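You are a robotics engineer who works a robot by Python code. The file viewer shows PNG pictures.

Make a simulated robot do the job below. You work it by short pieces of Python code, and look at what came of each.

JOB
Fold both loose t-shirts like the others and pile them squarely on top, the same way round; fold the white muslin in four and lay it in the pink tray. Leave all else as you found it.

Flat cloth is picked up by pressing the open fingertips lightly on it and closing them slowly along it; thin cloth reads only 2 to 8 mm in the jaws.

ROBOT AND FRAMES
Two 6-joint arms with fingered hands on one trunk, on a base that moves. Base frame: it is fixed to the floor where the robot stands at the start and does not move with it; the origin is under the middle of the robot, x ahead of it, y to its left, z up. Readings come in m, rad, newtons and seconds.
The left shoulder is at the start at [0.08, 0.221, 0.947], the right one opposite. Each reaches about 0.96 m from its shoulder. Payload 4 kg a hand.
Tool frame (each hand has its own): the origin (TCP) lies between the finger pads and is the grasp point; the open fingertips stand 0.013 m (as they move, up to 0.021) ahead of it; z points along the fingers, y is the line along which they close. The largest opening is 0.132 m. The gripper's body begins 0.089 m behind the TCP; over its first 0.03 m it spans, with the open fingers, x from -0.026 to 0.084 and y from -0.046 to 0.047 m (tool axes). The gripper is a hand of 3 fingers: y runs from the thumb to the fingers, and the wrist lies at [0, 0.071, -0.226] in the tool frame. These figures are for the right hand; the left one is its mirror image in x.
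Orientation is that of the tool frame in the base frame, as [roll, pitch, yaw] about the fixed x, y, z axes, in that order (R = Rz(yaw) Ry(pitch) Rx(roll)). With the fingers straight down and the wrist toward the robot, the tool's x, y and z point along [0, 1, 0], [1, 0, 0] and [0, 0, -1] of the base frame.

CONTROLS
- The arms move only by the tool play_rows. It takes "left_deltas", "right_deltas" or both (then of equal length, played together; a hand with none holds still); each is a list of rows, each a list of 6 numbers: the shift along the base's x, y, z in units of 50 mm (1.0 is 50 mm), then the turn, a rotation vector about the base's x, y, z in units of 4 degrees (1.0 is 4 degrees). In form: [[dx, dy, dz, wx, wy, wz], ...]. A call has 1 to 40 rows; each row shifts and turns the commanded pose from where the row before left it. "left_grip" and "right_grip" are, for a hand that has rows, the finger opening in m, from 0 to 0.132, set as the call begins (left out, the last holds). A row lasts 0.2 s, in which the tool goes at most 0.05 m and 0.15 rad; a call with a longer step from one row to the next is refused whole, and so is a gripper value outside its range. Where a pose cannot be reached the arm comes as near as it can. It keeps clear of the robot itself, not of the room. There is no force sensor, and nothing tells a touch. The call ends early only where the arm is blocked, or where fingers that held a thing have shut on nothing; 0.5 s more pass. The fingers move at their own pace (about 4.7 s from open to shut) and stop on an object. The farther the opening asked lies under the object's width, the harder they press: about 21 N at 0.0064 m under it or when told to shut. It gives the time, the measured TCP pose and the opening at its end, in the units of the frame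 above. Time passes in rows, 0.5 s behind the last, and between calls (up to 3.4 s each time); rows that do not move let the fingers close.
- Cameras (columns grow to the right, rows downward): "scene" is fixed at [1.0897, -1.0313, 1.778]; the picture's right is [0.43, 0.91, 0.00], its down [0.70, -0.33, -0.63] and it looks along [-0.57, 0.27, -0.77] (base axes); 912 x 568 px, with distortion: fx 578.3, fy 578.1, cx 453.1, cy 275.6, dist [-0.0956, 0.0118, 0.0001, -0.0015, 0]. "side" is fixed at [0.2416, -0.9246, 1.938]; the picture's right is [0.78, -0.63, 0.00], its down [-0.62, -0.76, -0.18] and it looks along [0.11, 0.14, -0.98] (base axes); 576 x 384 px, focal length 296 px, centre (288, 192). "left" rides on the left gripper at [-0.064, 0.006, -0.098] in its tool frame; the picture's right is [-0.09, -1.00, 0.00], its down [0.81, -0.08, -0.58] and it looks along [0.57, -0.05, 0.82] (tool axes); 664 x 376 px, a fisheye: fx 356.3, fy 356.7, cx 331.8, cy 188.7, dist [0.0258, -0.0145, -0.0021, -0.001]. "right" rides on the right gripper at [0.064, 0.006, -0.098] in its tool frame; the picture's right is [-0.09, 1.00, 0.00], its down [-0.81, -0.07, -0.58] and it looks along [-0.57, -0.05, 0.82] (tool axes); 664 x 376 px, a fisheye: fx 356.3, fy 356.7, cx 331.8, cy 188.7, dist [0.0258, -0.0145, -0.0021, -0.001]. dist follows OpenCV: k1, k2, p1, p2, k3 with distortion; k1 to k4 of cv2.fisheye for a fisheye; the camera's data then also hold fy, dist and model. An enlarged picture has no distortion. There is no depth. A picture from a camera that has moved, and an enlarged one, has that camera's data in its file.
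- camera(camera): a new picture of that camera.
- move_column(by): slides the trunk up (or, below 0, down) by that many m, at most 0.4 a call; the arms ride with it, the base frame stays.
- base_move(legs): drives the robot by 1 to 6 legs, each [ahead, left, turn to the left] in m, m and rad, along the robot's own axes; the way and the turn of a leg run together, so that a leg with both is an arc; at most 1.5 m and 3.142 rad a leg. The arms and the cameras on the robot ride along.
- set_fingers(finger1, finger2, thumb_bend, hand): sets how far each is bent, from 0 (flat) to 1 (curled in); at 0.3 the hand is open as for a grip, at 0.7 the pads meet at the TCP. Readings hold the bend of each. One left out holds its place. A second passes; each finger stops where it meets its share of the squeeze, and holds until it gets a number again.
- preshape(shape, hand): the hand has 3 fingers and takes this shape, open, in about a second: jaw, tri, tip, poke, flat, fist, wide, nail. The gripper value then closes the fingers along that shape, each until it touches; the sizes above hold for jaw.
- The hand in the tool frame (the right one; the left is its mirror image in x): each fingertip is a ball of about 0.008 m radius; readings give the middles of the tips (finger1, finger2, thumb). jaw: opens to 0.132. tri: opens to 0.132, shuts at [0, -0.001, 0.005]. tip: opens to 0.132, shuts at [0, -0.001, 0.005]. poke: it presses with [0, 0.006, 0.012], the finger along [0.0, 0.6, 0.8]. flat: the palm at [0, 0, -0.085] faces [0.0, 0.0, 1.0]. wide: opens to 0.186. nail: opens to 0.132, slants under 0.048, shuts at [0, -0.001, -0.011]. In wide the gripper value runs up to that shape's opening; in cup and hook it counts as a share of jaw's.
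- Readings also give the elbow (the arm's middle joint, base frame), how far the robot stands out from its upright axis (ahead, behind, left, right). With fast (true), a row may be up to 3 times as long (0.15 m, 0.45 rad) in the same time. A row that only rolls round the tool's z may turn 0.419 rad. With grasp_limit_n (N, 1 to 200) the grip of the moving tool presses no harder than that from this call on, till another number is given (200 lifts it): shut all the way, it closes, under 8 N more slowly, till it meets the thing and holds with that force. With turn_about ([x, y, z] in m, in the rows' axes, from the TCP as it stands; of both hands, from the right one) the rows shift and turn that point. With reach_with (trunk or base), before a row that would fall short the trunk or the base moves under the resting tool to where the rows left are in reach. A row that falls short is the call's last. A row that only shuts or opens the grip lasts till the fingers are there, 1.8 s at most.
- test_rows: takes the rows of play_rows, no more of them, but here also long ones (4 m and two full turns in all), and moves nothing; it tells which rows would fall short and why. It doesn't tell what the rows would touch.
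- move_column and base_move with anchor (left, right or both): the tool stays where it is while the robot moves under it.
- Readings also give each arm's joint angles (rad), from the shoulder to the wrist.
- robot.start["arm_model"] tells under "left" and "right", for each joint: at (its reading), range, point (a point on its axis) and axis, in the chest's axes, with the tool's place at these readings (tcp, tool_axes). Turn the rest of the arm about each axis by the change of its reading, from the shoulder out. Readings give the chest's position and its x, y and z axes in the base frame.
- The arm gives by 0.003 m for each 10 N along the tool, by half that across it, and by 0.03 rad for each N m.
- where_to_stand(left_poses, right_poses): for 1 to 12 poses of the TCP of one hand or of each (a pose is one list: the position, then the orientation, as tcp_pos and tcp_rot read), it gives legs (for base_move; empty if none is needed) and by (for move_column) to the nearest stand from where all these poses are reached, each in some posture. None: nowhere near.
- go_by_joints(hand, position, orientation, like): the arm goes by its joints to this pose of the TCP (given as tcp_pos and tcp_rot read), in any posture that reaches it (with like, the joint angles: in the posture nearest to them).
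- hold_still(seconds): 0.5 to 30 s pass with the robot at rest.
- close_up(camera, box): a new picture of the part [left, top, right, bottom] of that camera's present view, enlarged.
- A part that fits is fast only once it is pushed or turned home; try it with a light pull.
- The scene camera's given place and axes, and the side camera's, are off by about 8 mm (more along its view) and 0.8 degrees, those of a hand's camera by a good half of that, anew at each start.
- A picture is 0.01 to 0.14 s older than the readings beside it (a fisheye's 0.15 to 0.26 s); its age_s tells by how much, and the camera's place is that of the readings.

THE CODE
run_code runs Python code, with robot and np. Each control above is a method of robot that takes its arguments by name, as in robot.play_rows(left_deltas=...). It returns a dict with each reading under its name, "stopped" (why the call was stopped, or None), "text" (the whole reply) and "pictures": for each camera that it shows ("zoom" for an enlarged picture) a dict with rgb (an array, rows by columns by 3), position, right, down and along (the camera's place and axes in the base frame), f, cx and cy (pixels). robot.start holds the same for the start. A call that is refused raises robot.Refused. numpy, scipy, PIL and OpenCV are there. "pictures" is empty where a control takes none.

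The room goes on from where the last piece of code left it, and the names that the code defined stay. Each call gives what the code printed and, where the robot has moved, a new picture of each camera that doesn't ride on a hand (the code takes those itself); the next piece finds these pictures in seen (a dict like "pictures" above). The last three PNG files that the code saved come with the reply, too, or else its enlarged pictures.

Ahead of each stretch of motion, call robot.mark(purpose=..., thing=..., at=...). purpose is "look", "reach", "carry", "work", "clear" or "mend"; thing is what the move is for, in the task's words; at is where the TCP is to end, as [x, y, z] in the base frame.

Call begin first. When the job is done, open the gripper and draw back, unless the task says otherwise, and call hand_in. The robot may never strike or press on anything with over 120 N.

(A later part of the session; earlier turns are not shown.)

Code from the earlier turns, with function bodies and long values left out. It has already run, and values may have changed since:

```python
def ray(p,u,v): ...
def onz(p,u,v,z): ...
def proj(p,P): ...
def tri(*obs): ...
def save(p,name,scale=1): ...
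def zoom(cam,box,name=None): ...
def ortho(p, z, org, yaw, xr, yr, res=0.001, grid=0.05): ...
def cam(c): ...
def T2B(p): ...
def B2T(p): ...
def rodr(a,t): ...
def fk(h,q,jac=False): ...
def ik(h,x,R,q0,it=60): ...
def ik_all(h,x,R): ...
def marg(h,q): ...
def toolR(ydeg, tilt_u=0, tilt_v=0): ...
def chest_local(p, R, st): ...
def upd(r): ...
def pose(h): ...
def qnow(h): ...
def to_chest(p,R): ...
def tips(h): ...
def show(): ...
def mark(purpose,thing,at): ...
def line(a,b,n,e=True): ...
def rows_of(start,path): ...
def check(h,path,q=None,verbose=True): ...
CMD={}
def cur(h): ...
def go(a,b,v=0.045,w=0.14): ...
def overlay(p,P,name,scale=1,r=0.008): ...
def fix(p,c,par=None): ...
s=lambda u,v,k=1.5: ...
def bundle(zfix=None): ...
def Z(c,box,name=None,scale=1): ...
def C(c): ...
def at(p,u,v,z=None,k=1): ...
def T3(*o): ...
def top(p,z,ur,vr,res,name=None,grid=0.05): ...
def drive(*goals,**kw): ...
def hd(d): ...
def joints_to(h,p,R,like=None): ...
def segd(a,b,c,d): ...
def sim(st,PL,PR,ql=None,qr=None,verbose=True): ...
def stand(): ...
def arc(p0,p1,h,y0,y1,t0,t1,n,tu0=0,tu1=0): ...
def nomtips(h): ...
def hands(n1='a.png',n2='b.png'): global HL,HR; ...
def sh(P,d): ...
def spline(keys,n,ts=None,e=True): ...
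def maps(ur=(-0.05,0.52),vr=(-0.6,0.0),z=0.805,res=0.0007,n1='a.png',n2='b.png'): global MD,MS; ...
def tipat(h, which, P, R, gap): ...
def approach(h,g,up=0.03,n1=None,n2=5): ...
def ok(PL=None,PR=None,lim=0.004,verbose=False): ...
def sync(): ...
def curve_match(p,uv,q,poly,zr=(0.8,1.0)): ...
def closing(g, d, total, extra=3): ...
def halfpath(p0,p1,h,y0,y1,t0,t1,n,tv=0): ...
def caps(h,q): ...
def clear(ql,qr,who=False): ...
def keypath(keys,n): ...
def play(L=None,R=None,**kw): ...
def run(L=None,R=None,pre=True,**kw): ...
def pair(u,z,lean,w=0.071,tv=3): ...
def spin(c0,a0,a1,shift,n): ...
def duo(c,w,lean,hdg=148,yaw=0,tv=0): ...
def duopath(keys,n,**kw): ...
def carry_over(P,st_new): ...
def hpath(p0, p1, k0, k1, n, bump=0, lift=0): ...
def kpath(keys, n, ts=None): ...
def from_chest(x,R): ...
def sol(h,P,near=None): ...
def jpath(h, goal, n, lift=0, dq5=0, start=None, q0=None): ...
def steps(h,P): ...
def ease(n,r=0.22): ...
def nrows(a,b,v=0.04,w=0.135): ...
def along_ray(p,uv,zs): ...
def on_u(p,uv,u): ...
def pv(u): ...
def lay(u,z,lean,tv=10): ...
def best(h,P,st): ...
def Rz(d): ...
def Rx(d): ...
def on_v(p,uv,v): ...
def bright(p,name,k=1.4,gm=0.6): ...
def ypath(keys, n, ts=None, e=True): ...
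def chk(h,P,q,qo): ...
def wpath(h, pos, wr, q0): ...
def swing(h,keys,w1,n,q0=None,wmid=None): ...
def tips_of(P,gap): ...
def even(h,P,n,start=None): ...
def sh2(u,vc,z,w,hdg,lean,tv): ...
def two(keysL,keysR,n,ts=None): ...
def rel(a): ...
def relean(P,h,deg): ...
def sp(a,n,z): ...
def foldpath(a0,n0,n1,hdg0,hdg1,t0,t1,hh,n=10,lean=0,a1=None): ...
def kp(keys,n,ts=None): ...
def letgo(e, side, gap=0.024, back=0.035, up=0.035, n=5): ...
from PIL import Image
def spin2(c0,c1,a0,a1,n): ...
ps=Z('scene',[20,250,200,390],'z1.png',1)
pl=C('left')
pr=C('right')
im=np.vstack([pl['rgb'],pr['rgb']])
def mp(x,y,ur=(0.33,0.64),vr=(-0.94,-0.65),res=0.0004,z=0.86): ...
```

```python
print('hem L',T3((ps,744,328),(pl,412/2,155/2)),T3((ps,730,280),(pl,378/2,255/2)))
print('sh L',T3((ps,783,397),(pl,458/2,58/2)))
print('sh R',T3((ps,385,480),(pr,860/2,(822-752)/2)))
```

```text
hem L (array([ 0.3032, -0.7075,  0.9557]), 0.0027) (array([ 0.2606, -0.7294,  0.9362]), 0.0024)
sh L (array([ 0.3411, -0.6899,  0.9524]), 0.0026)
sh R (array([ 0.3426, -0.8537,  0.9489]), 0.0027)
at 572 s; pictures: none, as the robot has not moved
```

```python
W=0.058
def lay2(u,z,lean,tv=10): return duo((u,-0.7975+0.015*(u-0.376),z),W,lean,142,1.5,tv)
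K=[(cur('left'),cur('right')),lay2(0.44,1.135,28),lay2(0.56,1.115,36),lay2(0.612,1.085,39),lay2(0.612,1.060,40)]
KL,KR=duopath(K,40)
KL2=even('left',KL,26);KR2=even('right',KR,26)
print(steps('left',KL2),steps('right',KR2),ok(KL2,KR2,verbose=True))
print(np.round([k[0] for k in KL2][::3],3),np.abs(np.array([a[0]-b[0] for a,b in zip(KL2,KR2)])).max(0))
```

```text
left [-0.2   0.29  0.21  0.37 -1.22  0.91] [-0.16  1.07  1.99  1.87 -0.33  2.71]
BAD right 23 26 0.0045 [-0.1   1.08  0.19  1.76 -0.44  1.  ] [ 0.616 -0.852  1.067]
right [-0.2   0.3   0.21  0.39 -1.22  1.07] [-0.1   1.08  1.97  1.7  -0.43  2.7 ]
clear 0.055
(np.float64(0.015), np.float64(0.02)) (np.float64(0.016), np.float64(0.02)) False
[[ 0.327 -0.717  1.145]
 [ 0.35  -0.723  1.143]
 [ 0.393 -0.733  1.14 ]
 [ 0.439 -0.739  1.135]
 [ 0.485 -0.74   1.129]
 [ 0.53  -0.738  1.122]
 [ 0.574 -0.736  1.11 ]
 [ 0.61  -0.736  1.085]
 [ 0.611 -0.736  1.062]] [0.00306313 0.1160245  0.00097538]
at 572 s; pictures: none, as the robot has not moved
```

```python
mark('carry','red t-shirt',(0.378,-0.797,0.893))
r=upd(robot.move_column(by=-0.045,anchor='both'));CMD.clear()
K=[(cur('left'),cur('right')),lay2(0.44,1.135,28),lay2(0.56,1.115,36),lay2(0.612,1.085,39),lay2(0.612,1.060,40)]
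KL,KR=duopath(K,40)
KL2=even('left',KL,26);KR2=even('right',KR,26)
print(steps('left',KL2),steps('right',KR2),ok(KL2,KR2,verbose=True))
run(L=KL2,R=KR2)
ps=Z('scene',[0,370,240,568],'z1.png',1)
pl=C('left');pr=C('right')
im=np.vstack([pl['rgb'],pr['rgb']]);Image.fromarray(im).resize((1328,1504),Image.LANCZOS).save('h.png')
```

```text
left [-0.2   0.37  0.61  0.35 -1.33  1.72] [-0.16  0.94  2.03  1.11 -0.36  2.76]
right [-0.2   0.38  0.57  0.38 -1.33  1.57] [-0.11  0.96  2.02  1.25 -0.45  2.75]
clear 0.054
(np.float64(0.015), np.float64(0.02)) (np.float64(0.015), np.float64(0.02)) True
t 580.4 stopped None base [-0.31  -0.779] 0.1 chest z 1.4328
  left [ 0.6101 -0.7344  1.0596] y [-0.58  0.54 -0.6 ] z [ 0.64 -0.15 -0.75] gap 0.0 q [-0.15  0.89  0.68  1.04 -0.38  1.8 ] tipz [1.055  1.0482 1.0634]
  right [ 0.6131 -0.8517  1.0604] y [-0.56 -0.58 -0.6 ] z [ 0.63  0.17 -0.75] gap 0.0 q [-0.11  0.91  0.65  1.16 -0.47  1.66] tipz [1.0578 1.0484 1.0611]
at 581 s; pictures: scene, side, z1.png, h.png
```

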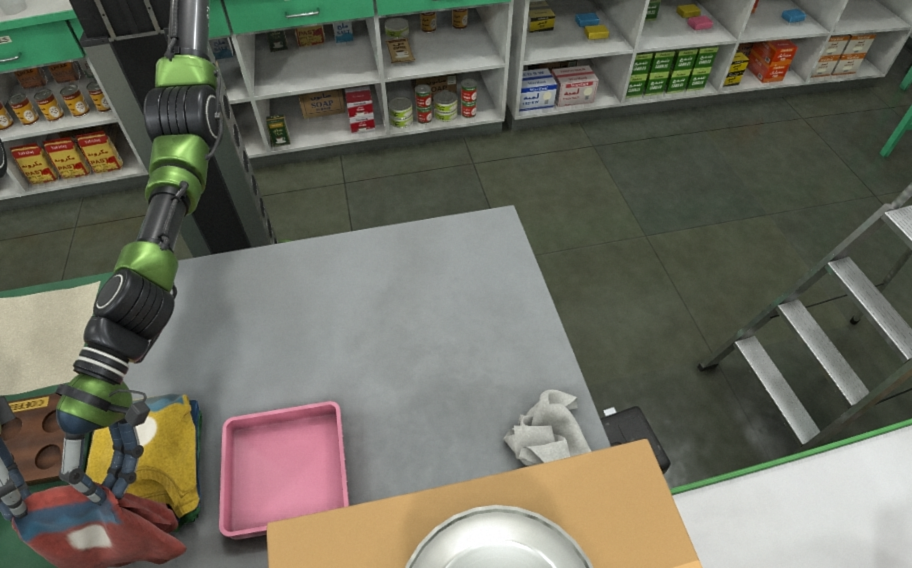

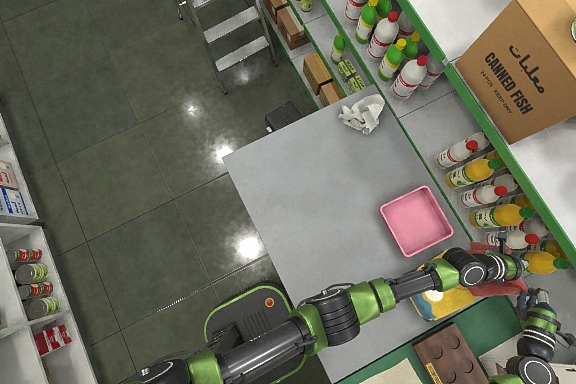

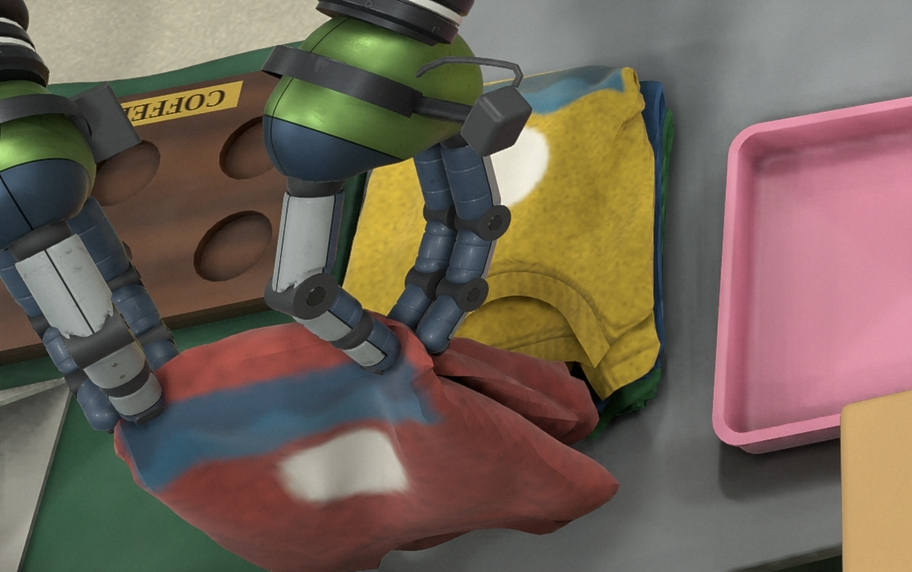

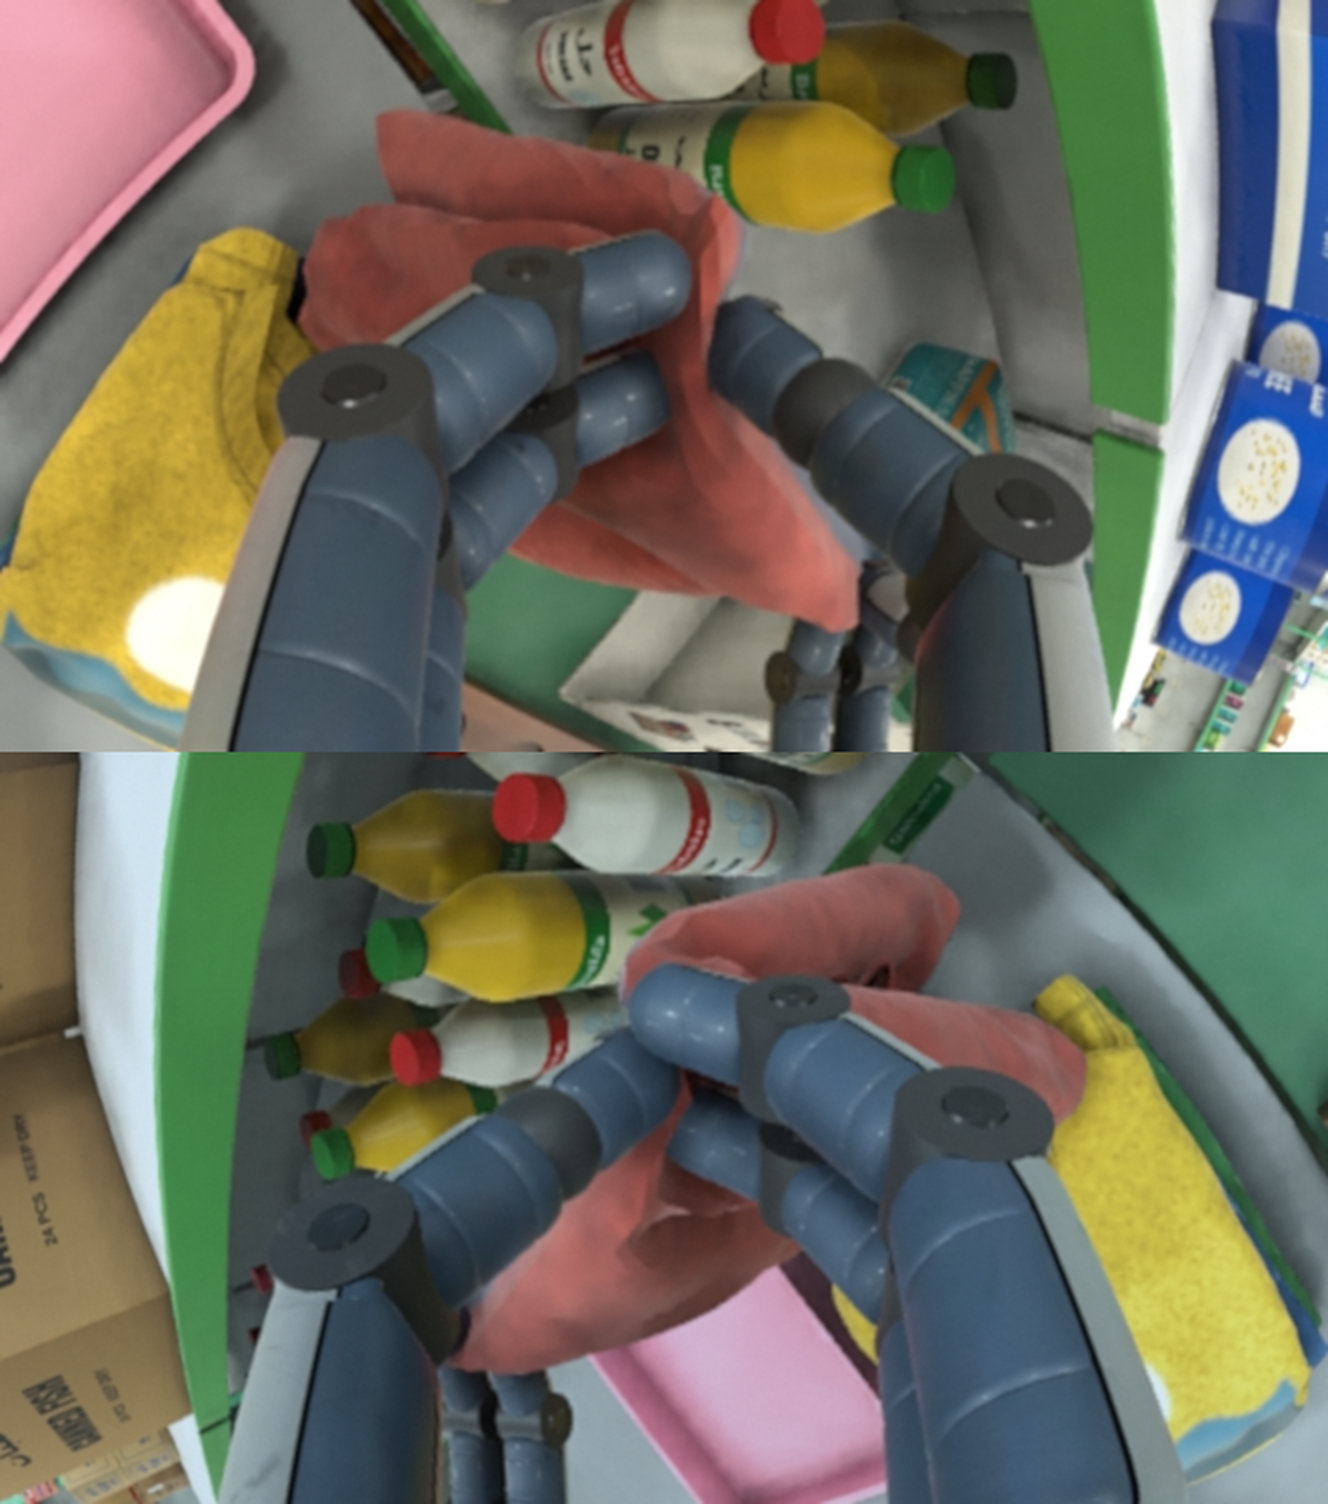

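```python
print('hem L',T3((ps,596,420),(pl,322/2,224/2)),T3((ps,580,380),(pl,303/2,310/2)),'sh L',T3((ps,618,487),(pl,378/2,118/2)))
K=[(cur('left'),cur('right')),lay2(0.580,1.062,40),lay2(0.548,1.048,41),lay2(0.51,1.030,42),lay2(0.466,1.002,44),lay2(0.424,0.958,46)]
KL,KR=duopath(K,40)
KL2=even('left',KL,18);KR2=even('right',KR,18)
print(steps('left',KL2),steps('right',KR2))
run(L=KL2,R=KR2)
ps=Z('scene',[0,350,240,568],'z1.png',1)
```

```text
hem L (array([ 0.6042, -0.7232,  0.8614]), 0.0043) (array([ 0.5739, -0.7437,  0.8461]), 0.0013) sh L (array([ 0.6467, -0.7058,  0.868 ]), 0.0039)
(np.float64(0.015), np.float64(0.01)) (np.float64(0.015), np.float64(0.01))
t 585.8 stopped None base [-0.31  -0.779] 0.1 chest z 1.4328
  left [ 0.4226 -0.7378  0.9582] y [-0.52  0.54 -0.66] z [ 0.72 -0.14 -0.68] gap 0.0 q [-0.23  0.22  1.43  0.92 -0.3   1.89] tipz [0.9546 0.9463 0.9632]
  right [ 0.4259 -0.8551  0.9577] y [-0.5  -0.57 -0.66] z [ 0.71  0.17 -0.68] gap 0.0 q [-0.15  0.22  1.43  1.12 -0.42  1.69] tipz [0.9561 0.9452 0.9589]
at 586 s; pictures: scene, side, z1.png
```

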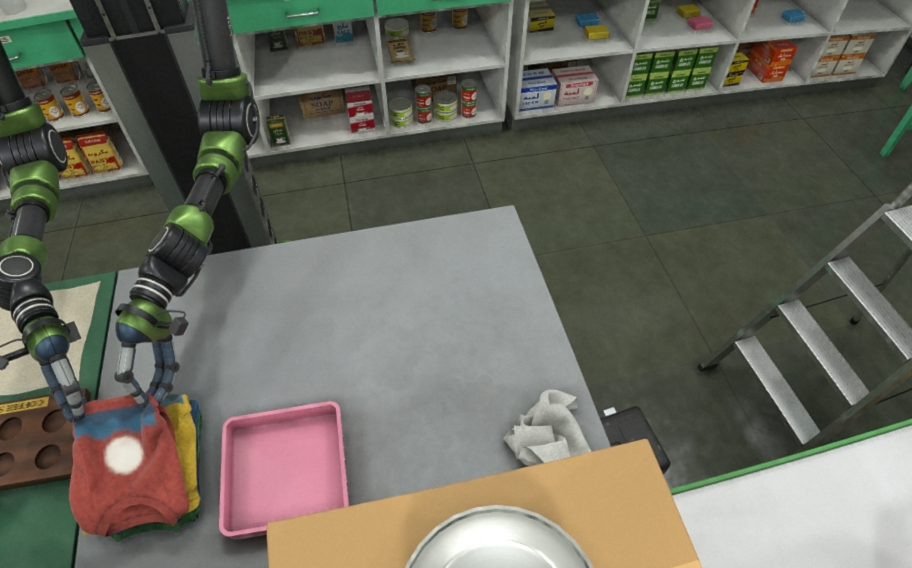

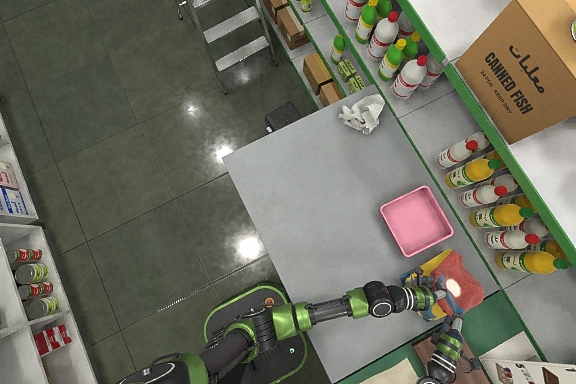

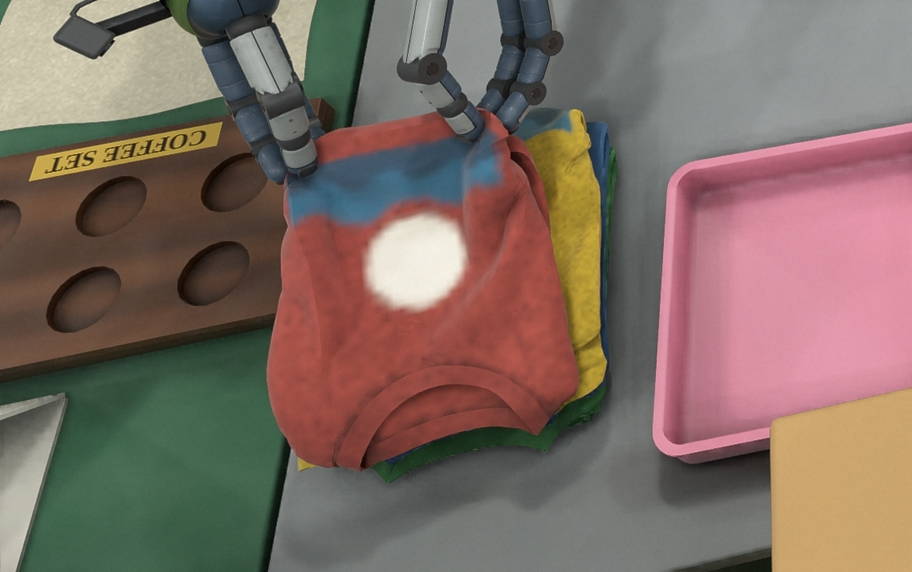

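```python
maps((0.33,0.64),(-0.94,-0.65),0.89,0.0004)
```

```text
at 586 s; pictures: a.png, b.png
```

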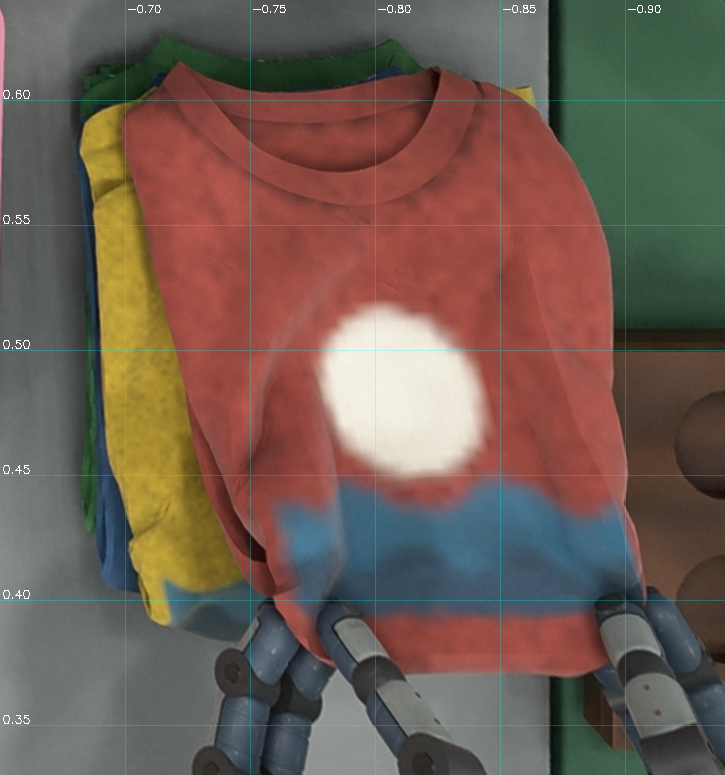

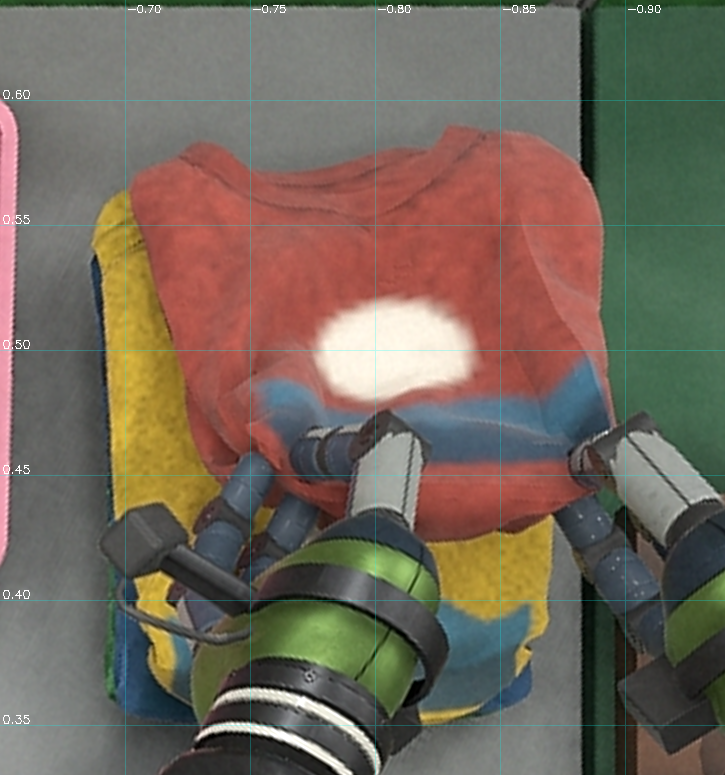

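```python
def lay3(u,z,lean,v): return duo((u,v,z),W,lean,142,1.5,10)
K=[(cur('left'),cur('right')),lay3(0.402,0.925,46,-0.795),lay3(0.389,0.895,46,-0.793)]
KL,KR=duopath(K,8)
run(L=KL,R=KR)
maps((0.33,0.64),(-0.94,-0.65),0.89,0.0004)
```

```text
t 588.1 stopped None base [-0.31  -0.779] 0.1 chest z 1.4328
  left [ 0.3874 -0.7335  0.8946] y [-0.52  0.54 -0.66] z [ 0.72 -0.14 -0.68] gap 0.0 q [-0.24  0.14  1.35  1.47 -0.23  1.32] tipz [0.8911 0.8827 0.8996]
  right [ 0.3904 -0.8508  0.8944] y [-0.49 -0.57 -0.66] z [ 0.71  0.18 -0.68] gap 0.0 q [-0.17  0.15  1.35  1.49 -0.36  1.29] tipz [0.8928 0.8819 0.8957]
at 589 s; pictures: scene, side, a.png, b.png
```

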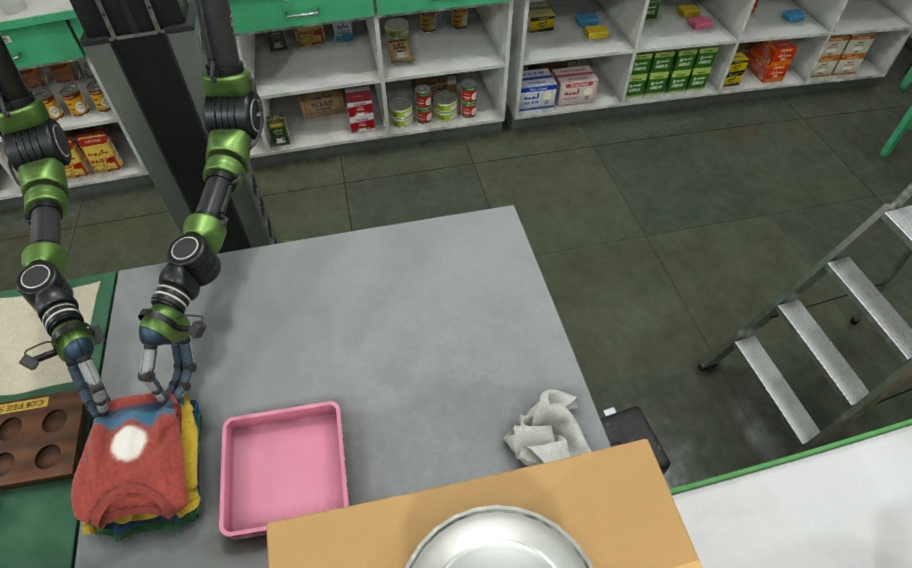

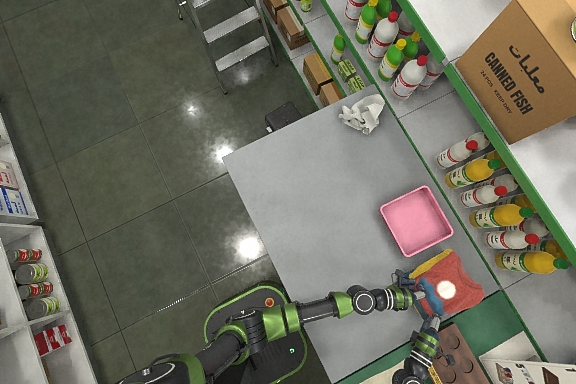

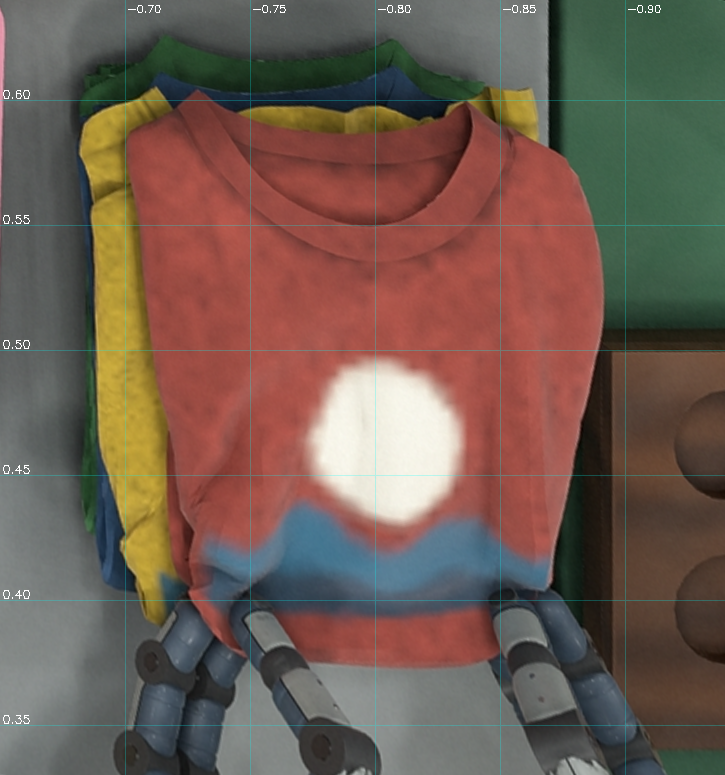

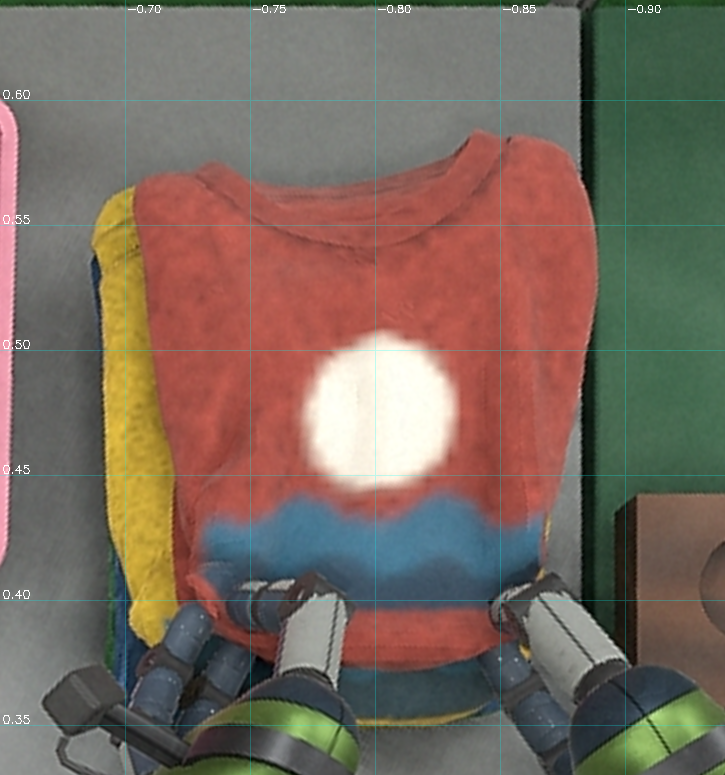

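```python
mark('clear','red t-shirt',(0.26,-0.79,0.99))
PP={}
for h,sg in(('left',1),('right',-1)):
    e=cur(h);y=e[1][:,1]
    P=[sh(e,-y*min(0.008,0.0025*(i+1))+np.array([0,sg*0.001*(i+1),0])) for i in range(4)]
    m=P[-1]
    end=duo((0.27,-0.785,0.99),0.10,25,140,0,6)[0 if h=='left' else 1]
    P+=spline([m,sh(m,(-0.022,sg*0.008,0.004)),sh(m,(-0.055,sg*0.018,0.022)),end],12)
    PP[h]=P
print(steps('left',PP['left']),steps('right',PP['right']))
run(L=PP['left'],R=PP['right'],lg=0.028,rg=0.028)
maps((0.33,0.64),(-0.94,-0.65),0.89,0.0004)
ps=Z('scene',[480,370,620,480],'z1.png',1.2)
```

```text
(np.float64(0.033), np.float64(0.115)) (np.float64(0.032), np.float64(0.114))
t 593.9 stopped None base [-0.31  -0.779] 0.1 chest z 1.4328
  left [ 0.2705 -0.6841  0.9903] y [-0.68  0.62 -0.39] z [ 0.42 -0.1  -0.9 ] gap 0.0294 q [-0.16 -0.01  2.02  0.44 -0.97  2.48] tipz [0.9798 0.9754 0.9959]
  right [ 0.2698 -0.8855  0.9898] y [-0.68 -0.62 -0.39] z [ 0.42  0.1  -0.9 ] gap 0.029 q [-0.14 -0.01  2.02  0.46 -0.97  2.46] tipz [0.9785 0.9738 0.9953]
at 594 s; pictures: scene, side, a.png, b.png, z1.png
```

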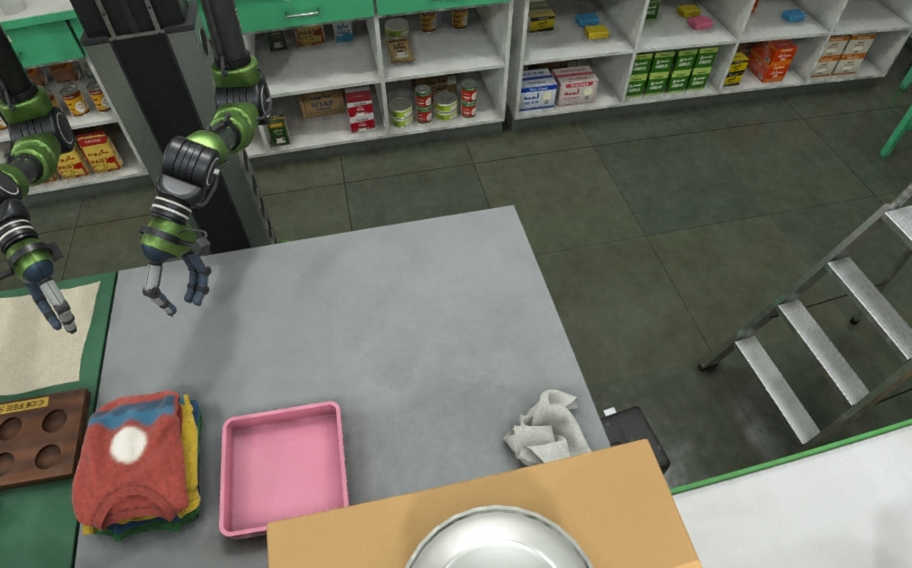

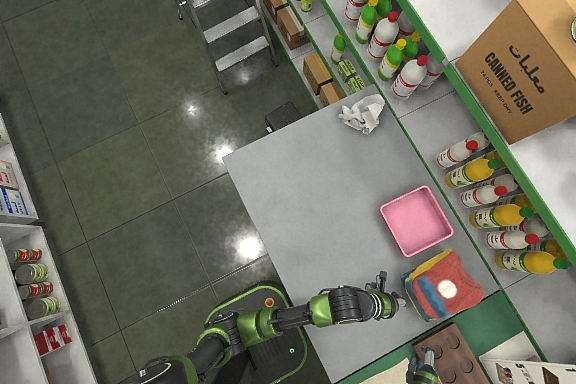

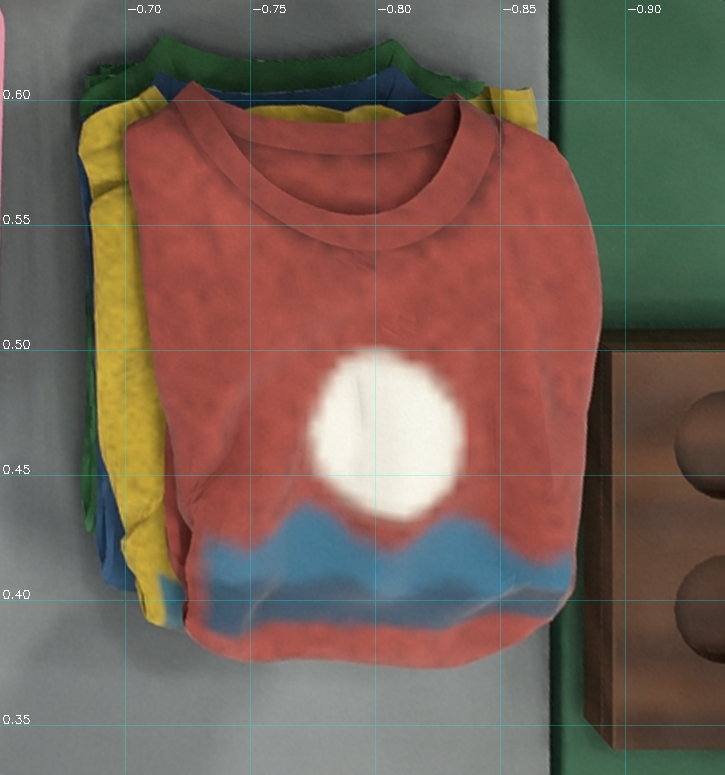

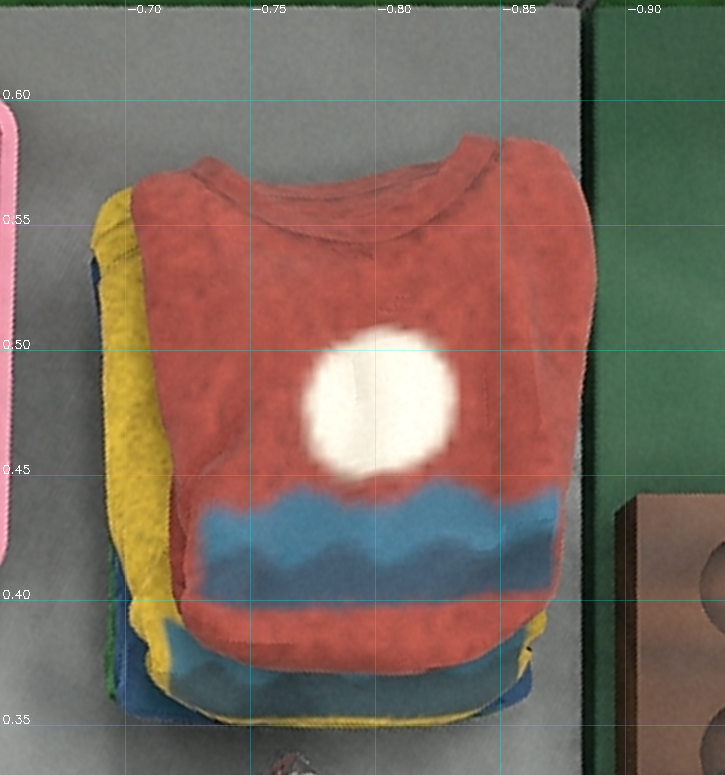

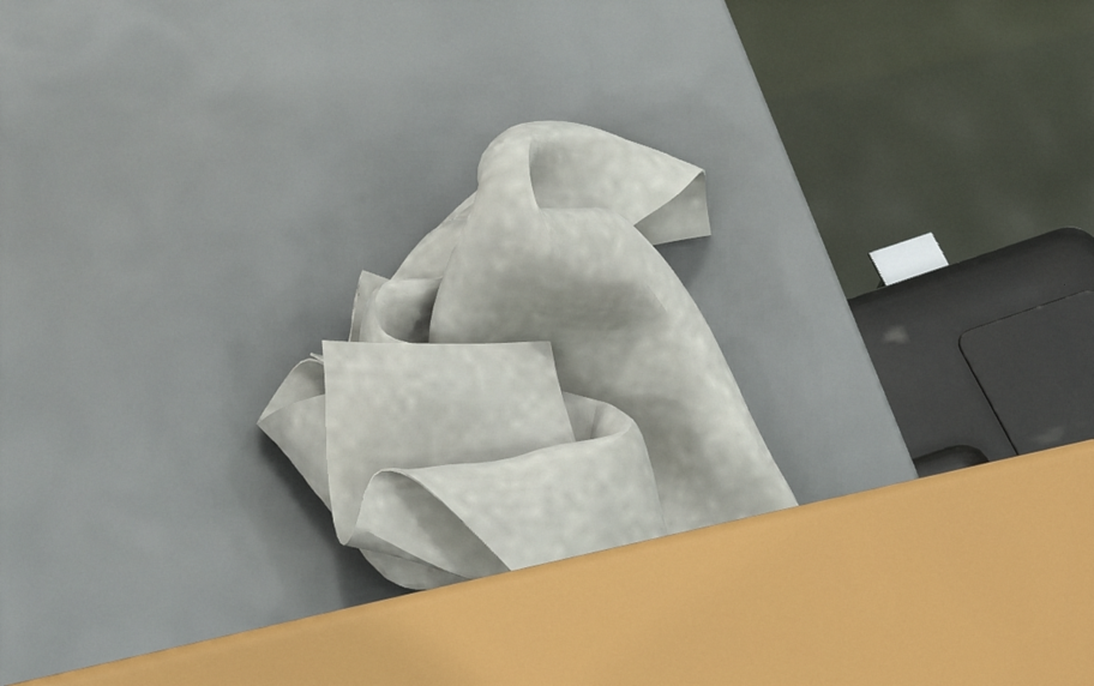

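```python
ps=Z('scene',[495,380,605,475],'z1.png',1.3)
pd=Z('side',[330,88,395,140],'z2.png',2)
print(ps['rgb'].shape,pd['rgb'].shape)
```

```text
(572, 912, 3) (384, 576, 3)
at 594 s; pictures: z1.png, z2.png
```

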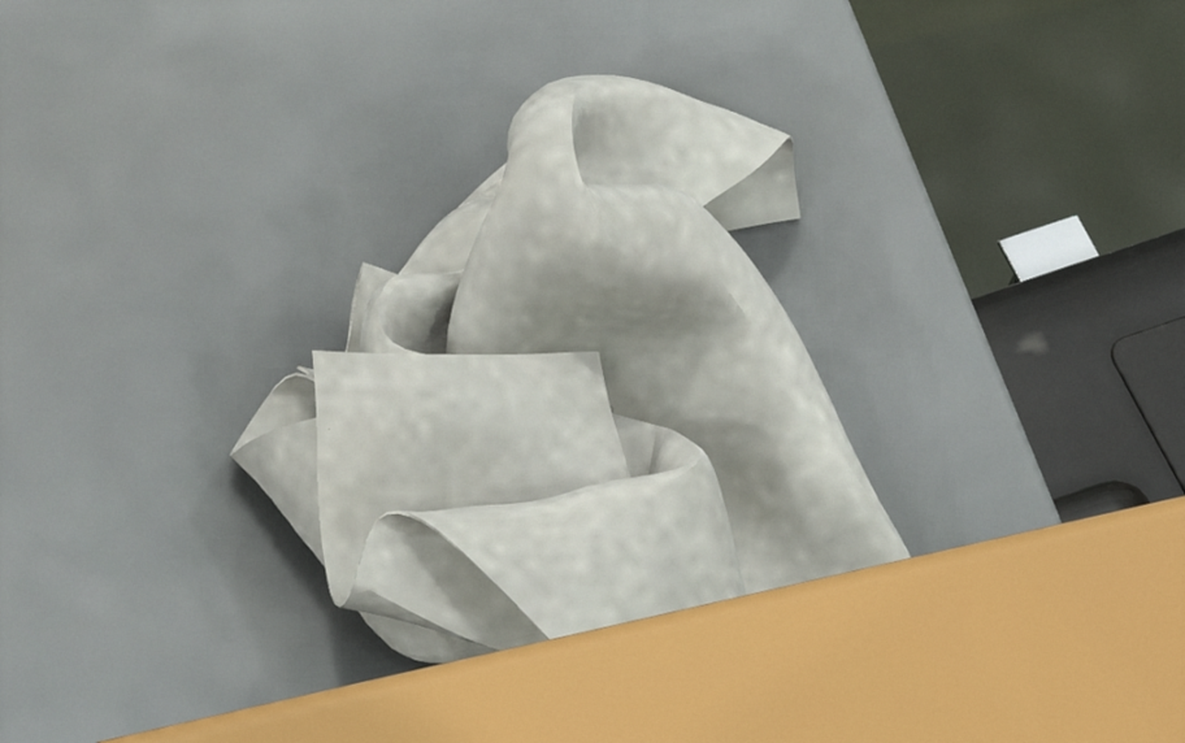

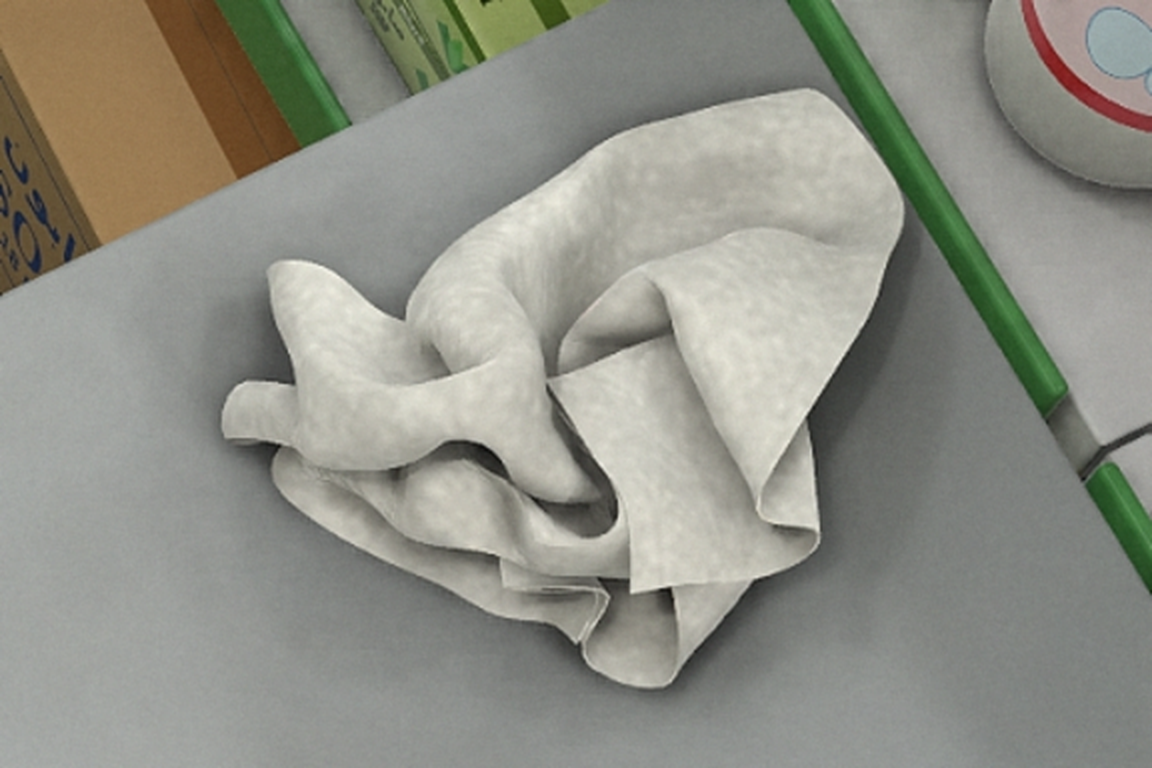

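```python
def TT(a,b,ka=1.3,kb=2): return T3((ps,*s(*a,ka)),(pd,*s(*b,kb)))
for n,a,b in (('A',(313,351),(632,592)),('A2',(599,352),(548,380)),('A3',(340,605),(818,542)),('A4',(385,515),(757,510)),('B',(363,263),(503,586)),('B2',(298,368),(605,595)),('B2b',(298,368),(578,642)),('B3',(231,455),(672,684)),('F',(790,137),(280,262)),('ridge',(700,450),(655,275))):
    print(n,TT(a,b))
print('C',at(ps,800,218,0.802,1.3),at(ps,800,218,0.81,1.3),at(ps,800,218,0.82,1.3),at(ps,730,230,0.802,1.3))
print('tab',at(pd,222,435,0.81,2),at(pd,245,382,0.81,2))
top(ps,0.83,(0.44,0.70),(-0.24,0.02),0.0003,'a.png');top(pd,0.83,(0.44,0.70),(-0.24,0.02),0.0003,'b.png')
```

```text
A (array([ 0.544 , -0.1623,  0.8368]), 0.0004)
A2 (array([ 0.5564, -0.0973,  0.8311]), 0.0001)
A3 (array([ 0.5993, -0.171 ,  0.8279]), 0.0009)
A4 (array([ 0.585 , -0.1575,  0.8371]), 0.0005)
B (array([ 0.5199, -0.1417,  0.823 ]), 0.0005)
B2 (array([ 0.542 , -0.1607,  0.8251]), 0.0042)
B2b (array([ 0.5359, -0.1612,  0.8086]), 0.0004)
B3 (array([ 0.5529, -0.1828,  0.8081]), 0.0)
F (array([ 0.5114, -0.0323,  0.8238]), 0.0005)
ridge (array([ 0.5898, -0.088 ,  0.847 ]), 0.001)
C [ 0.5229 -0.0307  0.802 ] [ 0.5263 -0.0333  0.81  ] [ 0.5304 -0.0366  0.82  ] [ 0.5222 -0.0483  0.802 ]
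tab [ 0.4781 -0.0642  0.81  ] [ 0.4912 -0.0535  0.81  ]
at 594 s; pictures: a.png, b.png
```

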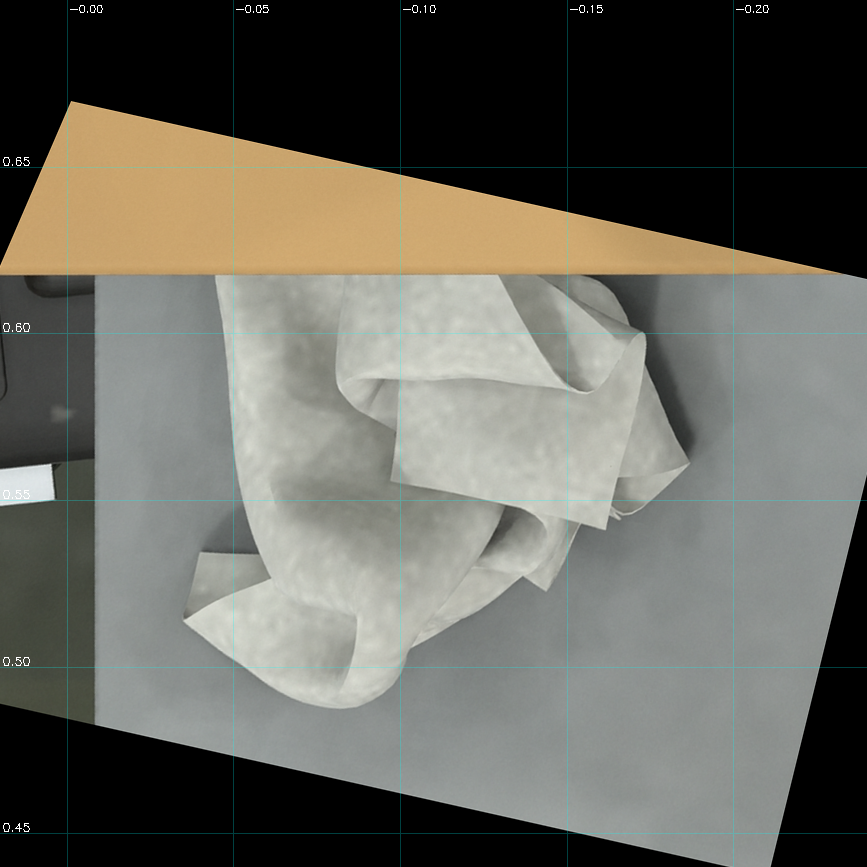

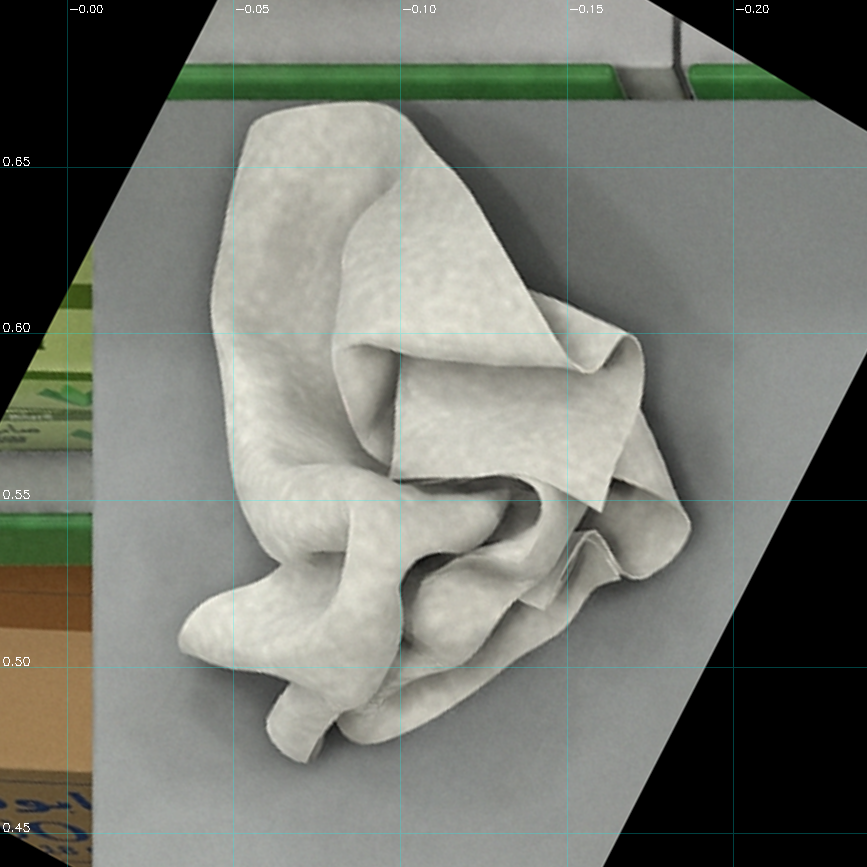

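```python
for st_ in ((-0.25,-0.43,0),(-0.25,-0.41,0),(-0.25,-0.44,-6)):
  for cz in (1.28,1.32,1.36):
    out=[]
    for yaw,lean in ((45,45),(60,45),(60,50),(75,45)):
        g=tipat('left','thumb',(0.557,-0.154,0.8245),Rz(yaw)@toolR(0,lean),0.026)
        out.append(best('left',g,(*st_,cz)))
    print(st_,cz,out)
for st_ in ((-0.307,-0.341,25),(-0.25,-0.40,8)):
  for cz in (1.24,1.28,1.32):
    out=[]
    for yaw,lean in ((45,45),(60,45),(60,50),(75,45)):
        g=tipat('right','thumb',(0.557,-0.154,0.8245),Rz(yaw)@toolR(0,lean),0.026)
        out.append(best('right',g,(*st_,cz)))
    print('R',st_,cz,out)
```

```text
(-0.25, -0.43, 0) 1.28 [(array([-0.02,  0.9 ,  0.7 , -0.06, -1.54,  0.81]), np.float64(0.43)), (array([-0.04,  1.08,  0.35, -0.08, -1.39,  1.1 ]), np.float64(0.32)), (array([-0.07,  0.99,  0.49, -0.16, -1.42,  1.13]), np.float64(0.46)), None]
(-0.25, -0.43, 0) 1.32 [(array([-0.02,  0.95,  0.5 , -0.06, -1.39,  0.82]), np.float64(0.46)), None, None, None]
(-0.25, -0.43, 0) 1.36 [None, None, None, None]
(-0.25, -0.41, 0) 1.28 [(array([-0.05,  0.91,  0.69, -0.07, -1.54,  0.84]), np.float64(0.43)), (array([-0.07,  1.1 ,  0.3 , -0.08, -1.37,  1.13]), np.float64(0.27)), (array([-0.1 ,  1.01,  0.46, -0.16, -1.4 ,  1.17]), np.float64(0.42)), None]
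(-0.25, -0.41, 0) 1.32 [(array([-0.05,  0.95,  0.48, -0.07, -1.38,  0.85]), np.float64(0.45)), None, None, None]
(-0.25, -0.41, 0) 1.36 [None, None, None, None]
(-0.25, -0.44, -6) 1.28 [(array([ 0.11,  0.79,  0.91, -0.06, -1.64,  0.77]), np.float64(0.33)), (array([ 0.09,  0.89,  0.73, -0.08, -1.58,  1.06]), np.float64(0.39)), (array([ 0.06,  0.84,  0.79, -0.16, -1.55,  1.09]), np.float64(0.42)), (array([ 0.08,  1.08,  0.34, -0.09, -1.41,  1.35]), np.float64(0.31))]
(-0.25, -0.44, -6) 1.32 [(array([ 0.11,  0.8 ,  0.78, -0.06, -1.52,  0.78]), np.float64(0.45)), (array([ 0.09,  0.92,  0.54, -0.08, -1.43,  1.07]), np.float64(0.51)), (array([ 0.06,  0.87,  0.62, -0.16, -1.41,  1.11]), np.float64(0.56)), None]
(-0.25, -0.44, -6) 1.36 [(array([ 0.11,  0.84,  0.58, -0.06, -1.36,  0.79]), np.float64(0.54)), None, None, None]
R (-0.307, -0.341, 25) 1.24 [(array([ 0.01,  1.13,  0.36,  0.03, -1.41, -0.36]), np.float64(0.32)), None, (array([ 0.06,  1.11,  0.37,  0.11, -1.35, -0.69]), np.float64(0.34)), None]
R (-0.307, -0.341, 25) 1.28 [None, None, None, None]
R (-0.307, -0.341, 25) 1.32 [None, None, None, None]
R (-0.25, -0.4, 8) 1.24 [None, None, None, None]
R (-0.25, -0.4, 8) 1.28 [None, None, None, None]
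R (-0.25, -0.4, 8) 1.32 [None, None, None, None]
at 594 s; pictures: none, as the robot has not moved
```

```python
mark('reach','white muslin',(0.566,-0.14,0.84))
drive((-0.312,-0.51,0),(-0.25,-0.44,-4))
st=stand()
RA=Rz(58)@toolR(0,46)
gA=tipat('left','thumb',(0.557,-0.154,0.8245),RA,0.026)
print(np.round(gA[0],3))
for cz in (1.28,1.30,1.32): print(cz,best('left',gA,(*st[:3],cz)))
```

```text
t 597.4 stopped None base [-0.245 -0.433] -4.4 chest z 1.4328
  left [ 0.3354 -0.3804  0.9905] y [-0.63  0.67 -0.39] z [ 0.41 -0.13 -0.9 ] gap 0.0294 q [-0.16 -0.01  2.02  0.44 -0.97  2.48] tipz [0.98   0.9756 0.9961]
  right [ 0.3205 -0.5809  0.9902] y [-0.72 -0.57 -0.39] z [ 0.43  0.07 -0.9 ] gap 0.029 q [-0.14 -0.02  2.02  0.46 -0.97  2.46] tipz [0.9788 0.9742 0.9957]
[ 0.563 -0.144  0.843]
1.28 (array([ 0.04,  0.87,  0.76, -0.09, -1.58,  1.04]), np.float64(0.39))
1.3 (array([ 0.04,  0.88,  0.68, -0.09, -1.51,  1.05]), np.float64(0.46))
1.32 (array([ 0.04,  0.9 ,  0.58, -0.09, -1.43,  1.05]), np.float64(0.54))
at 597 s; pictures: scene, side
```

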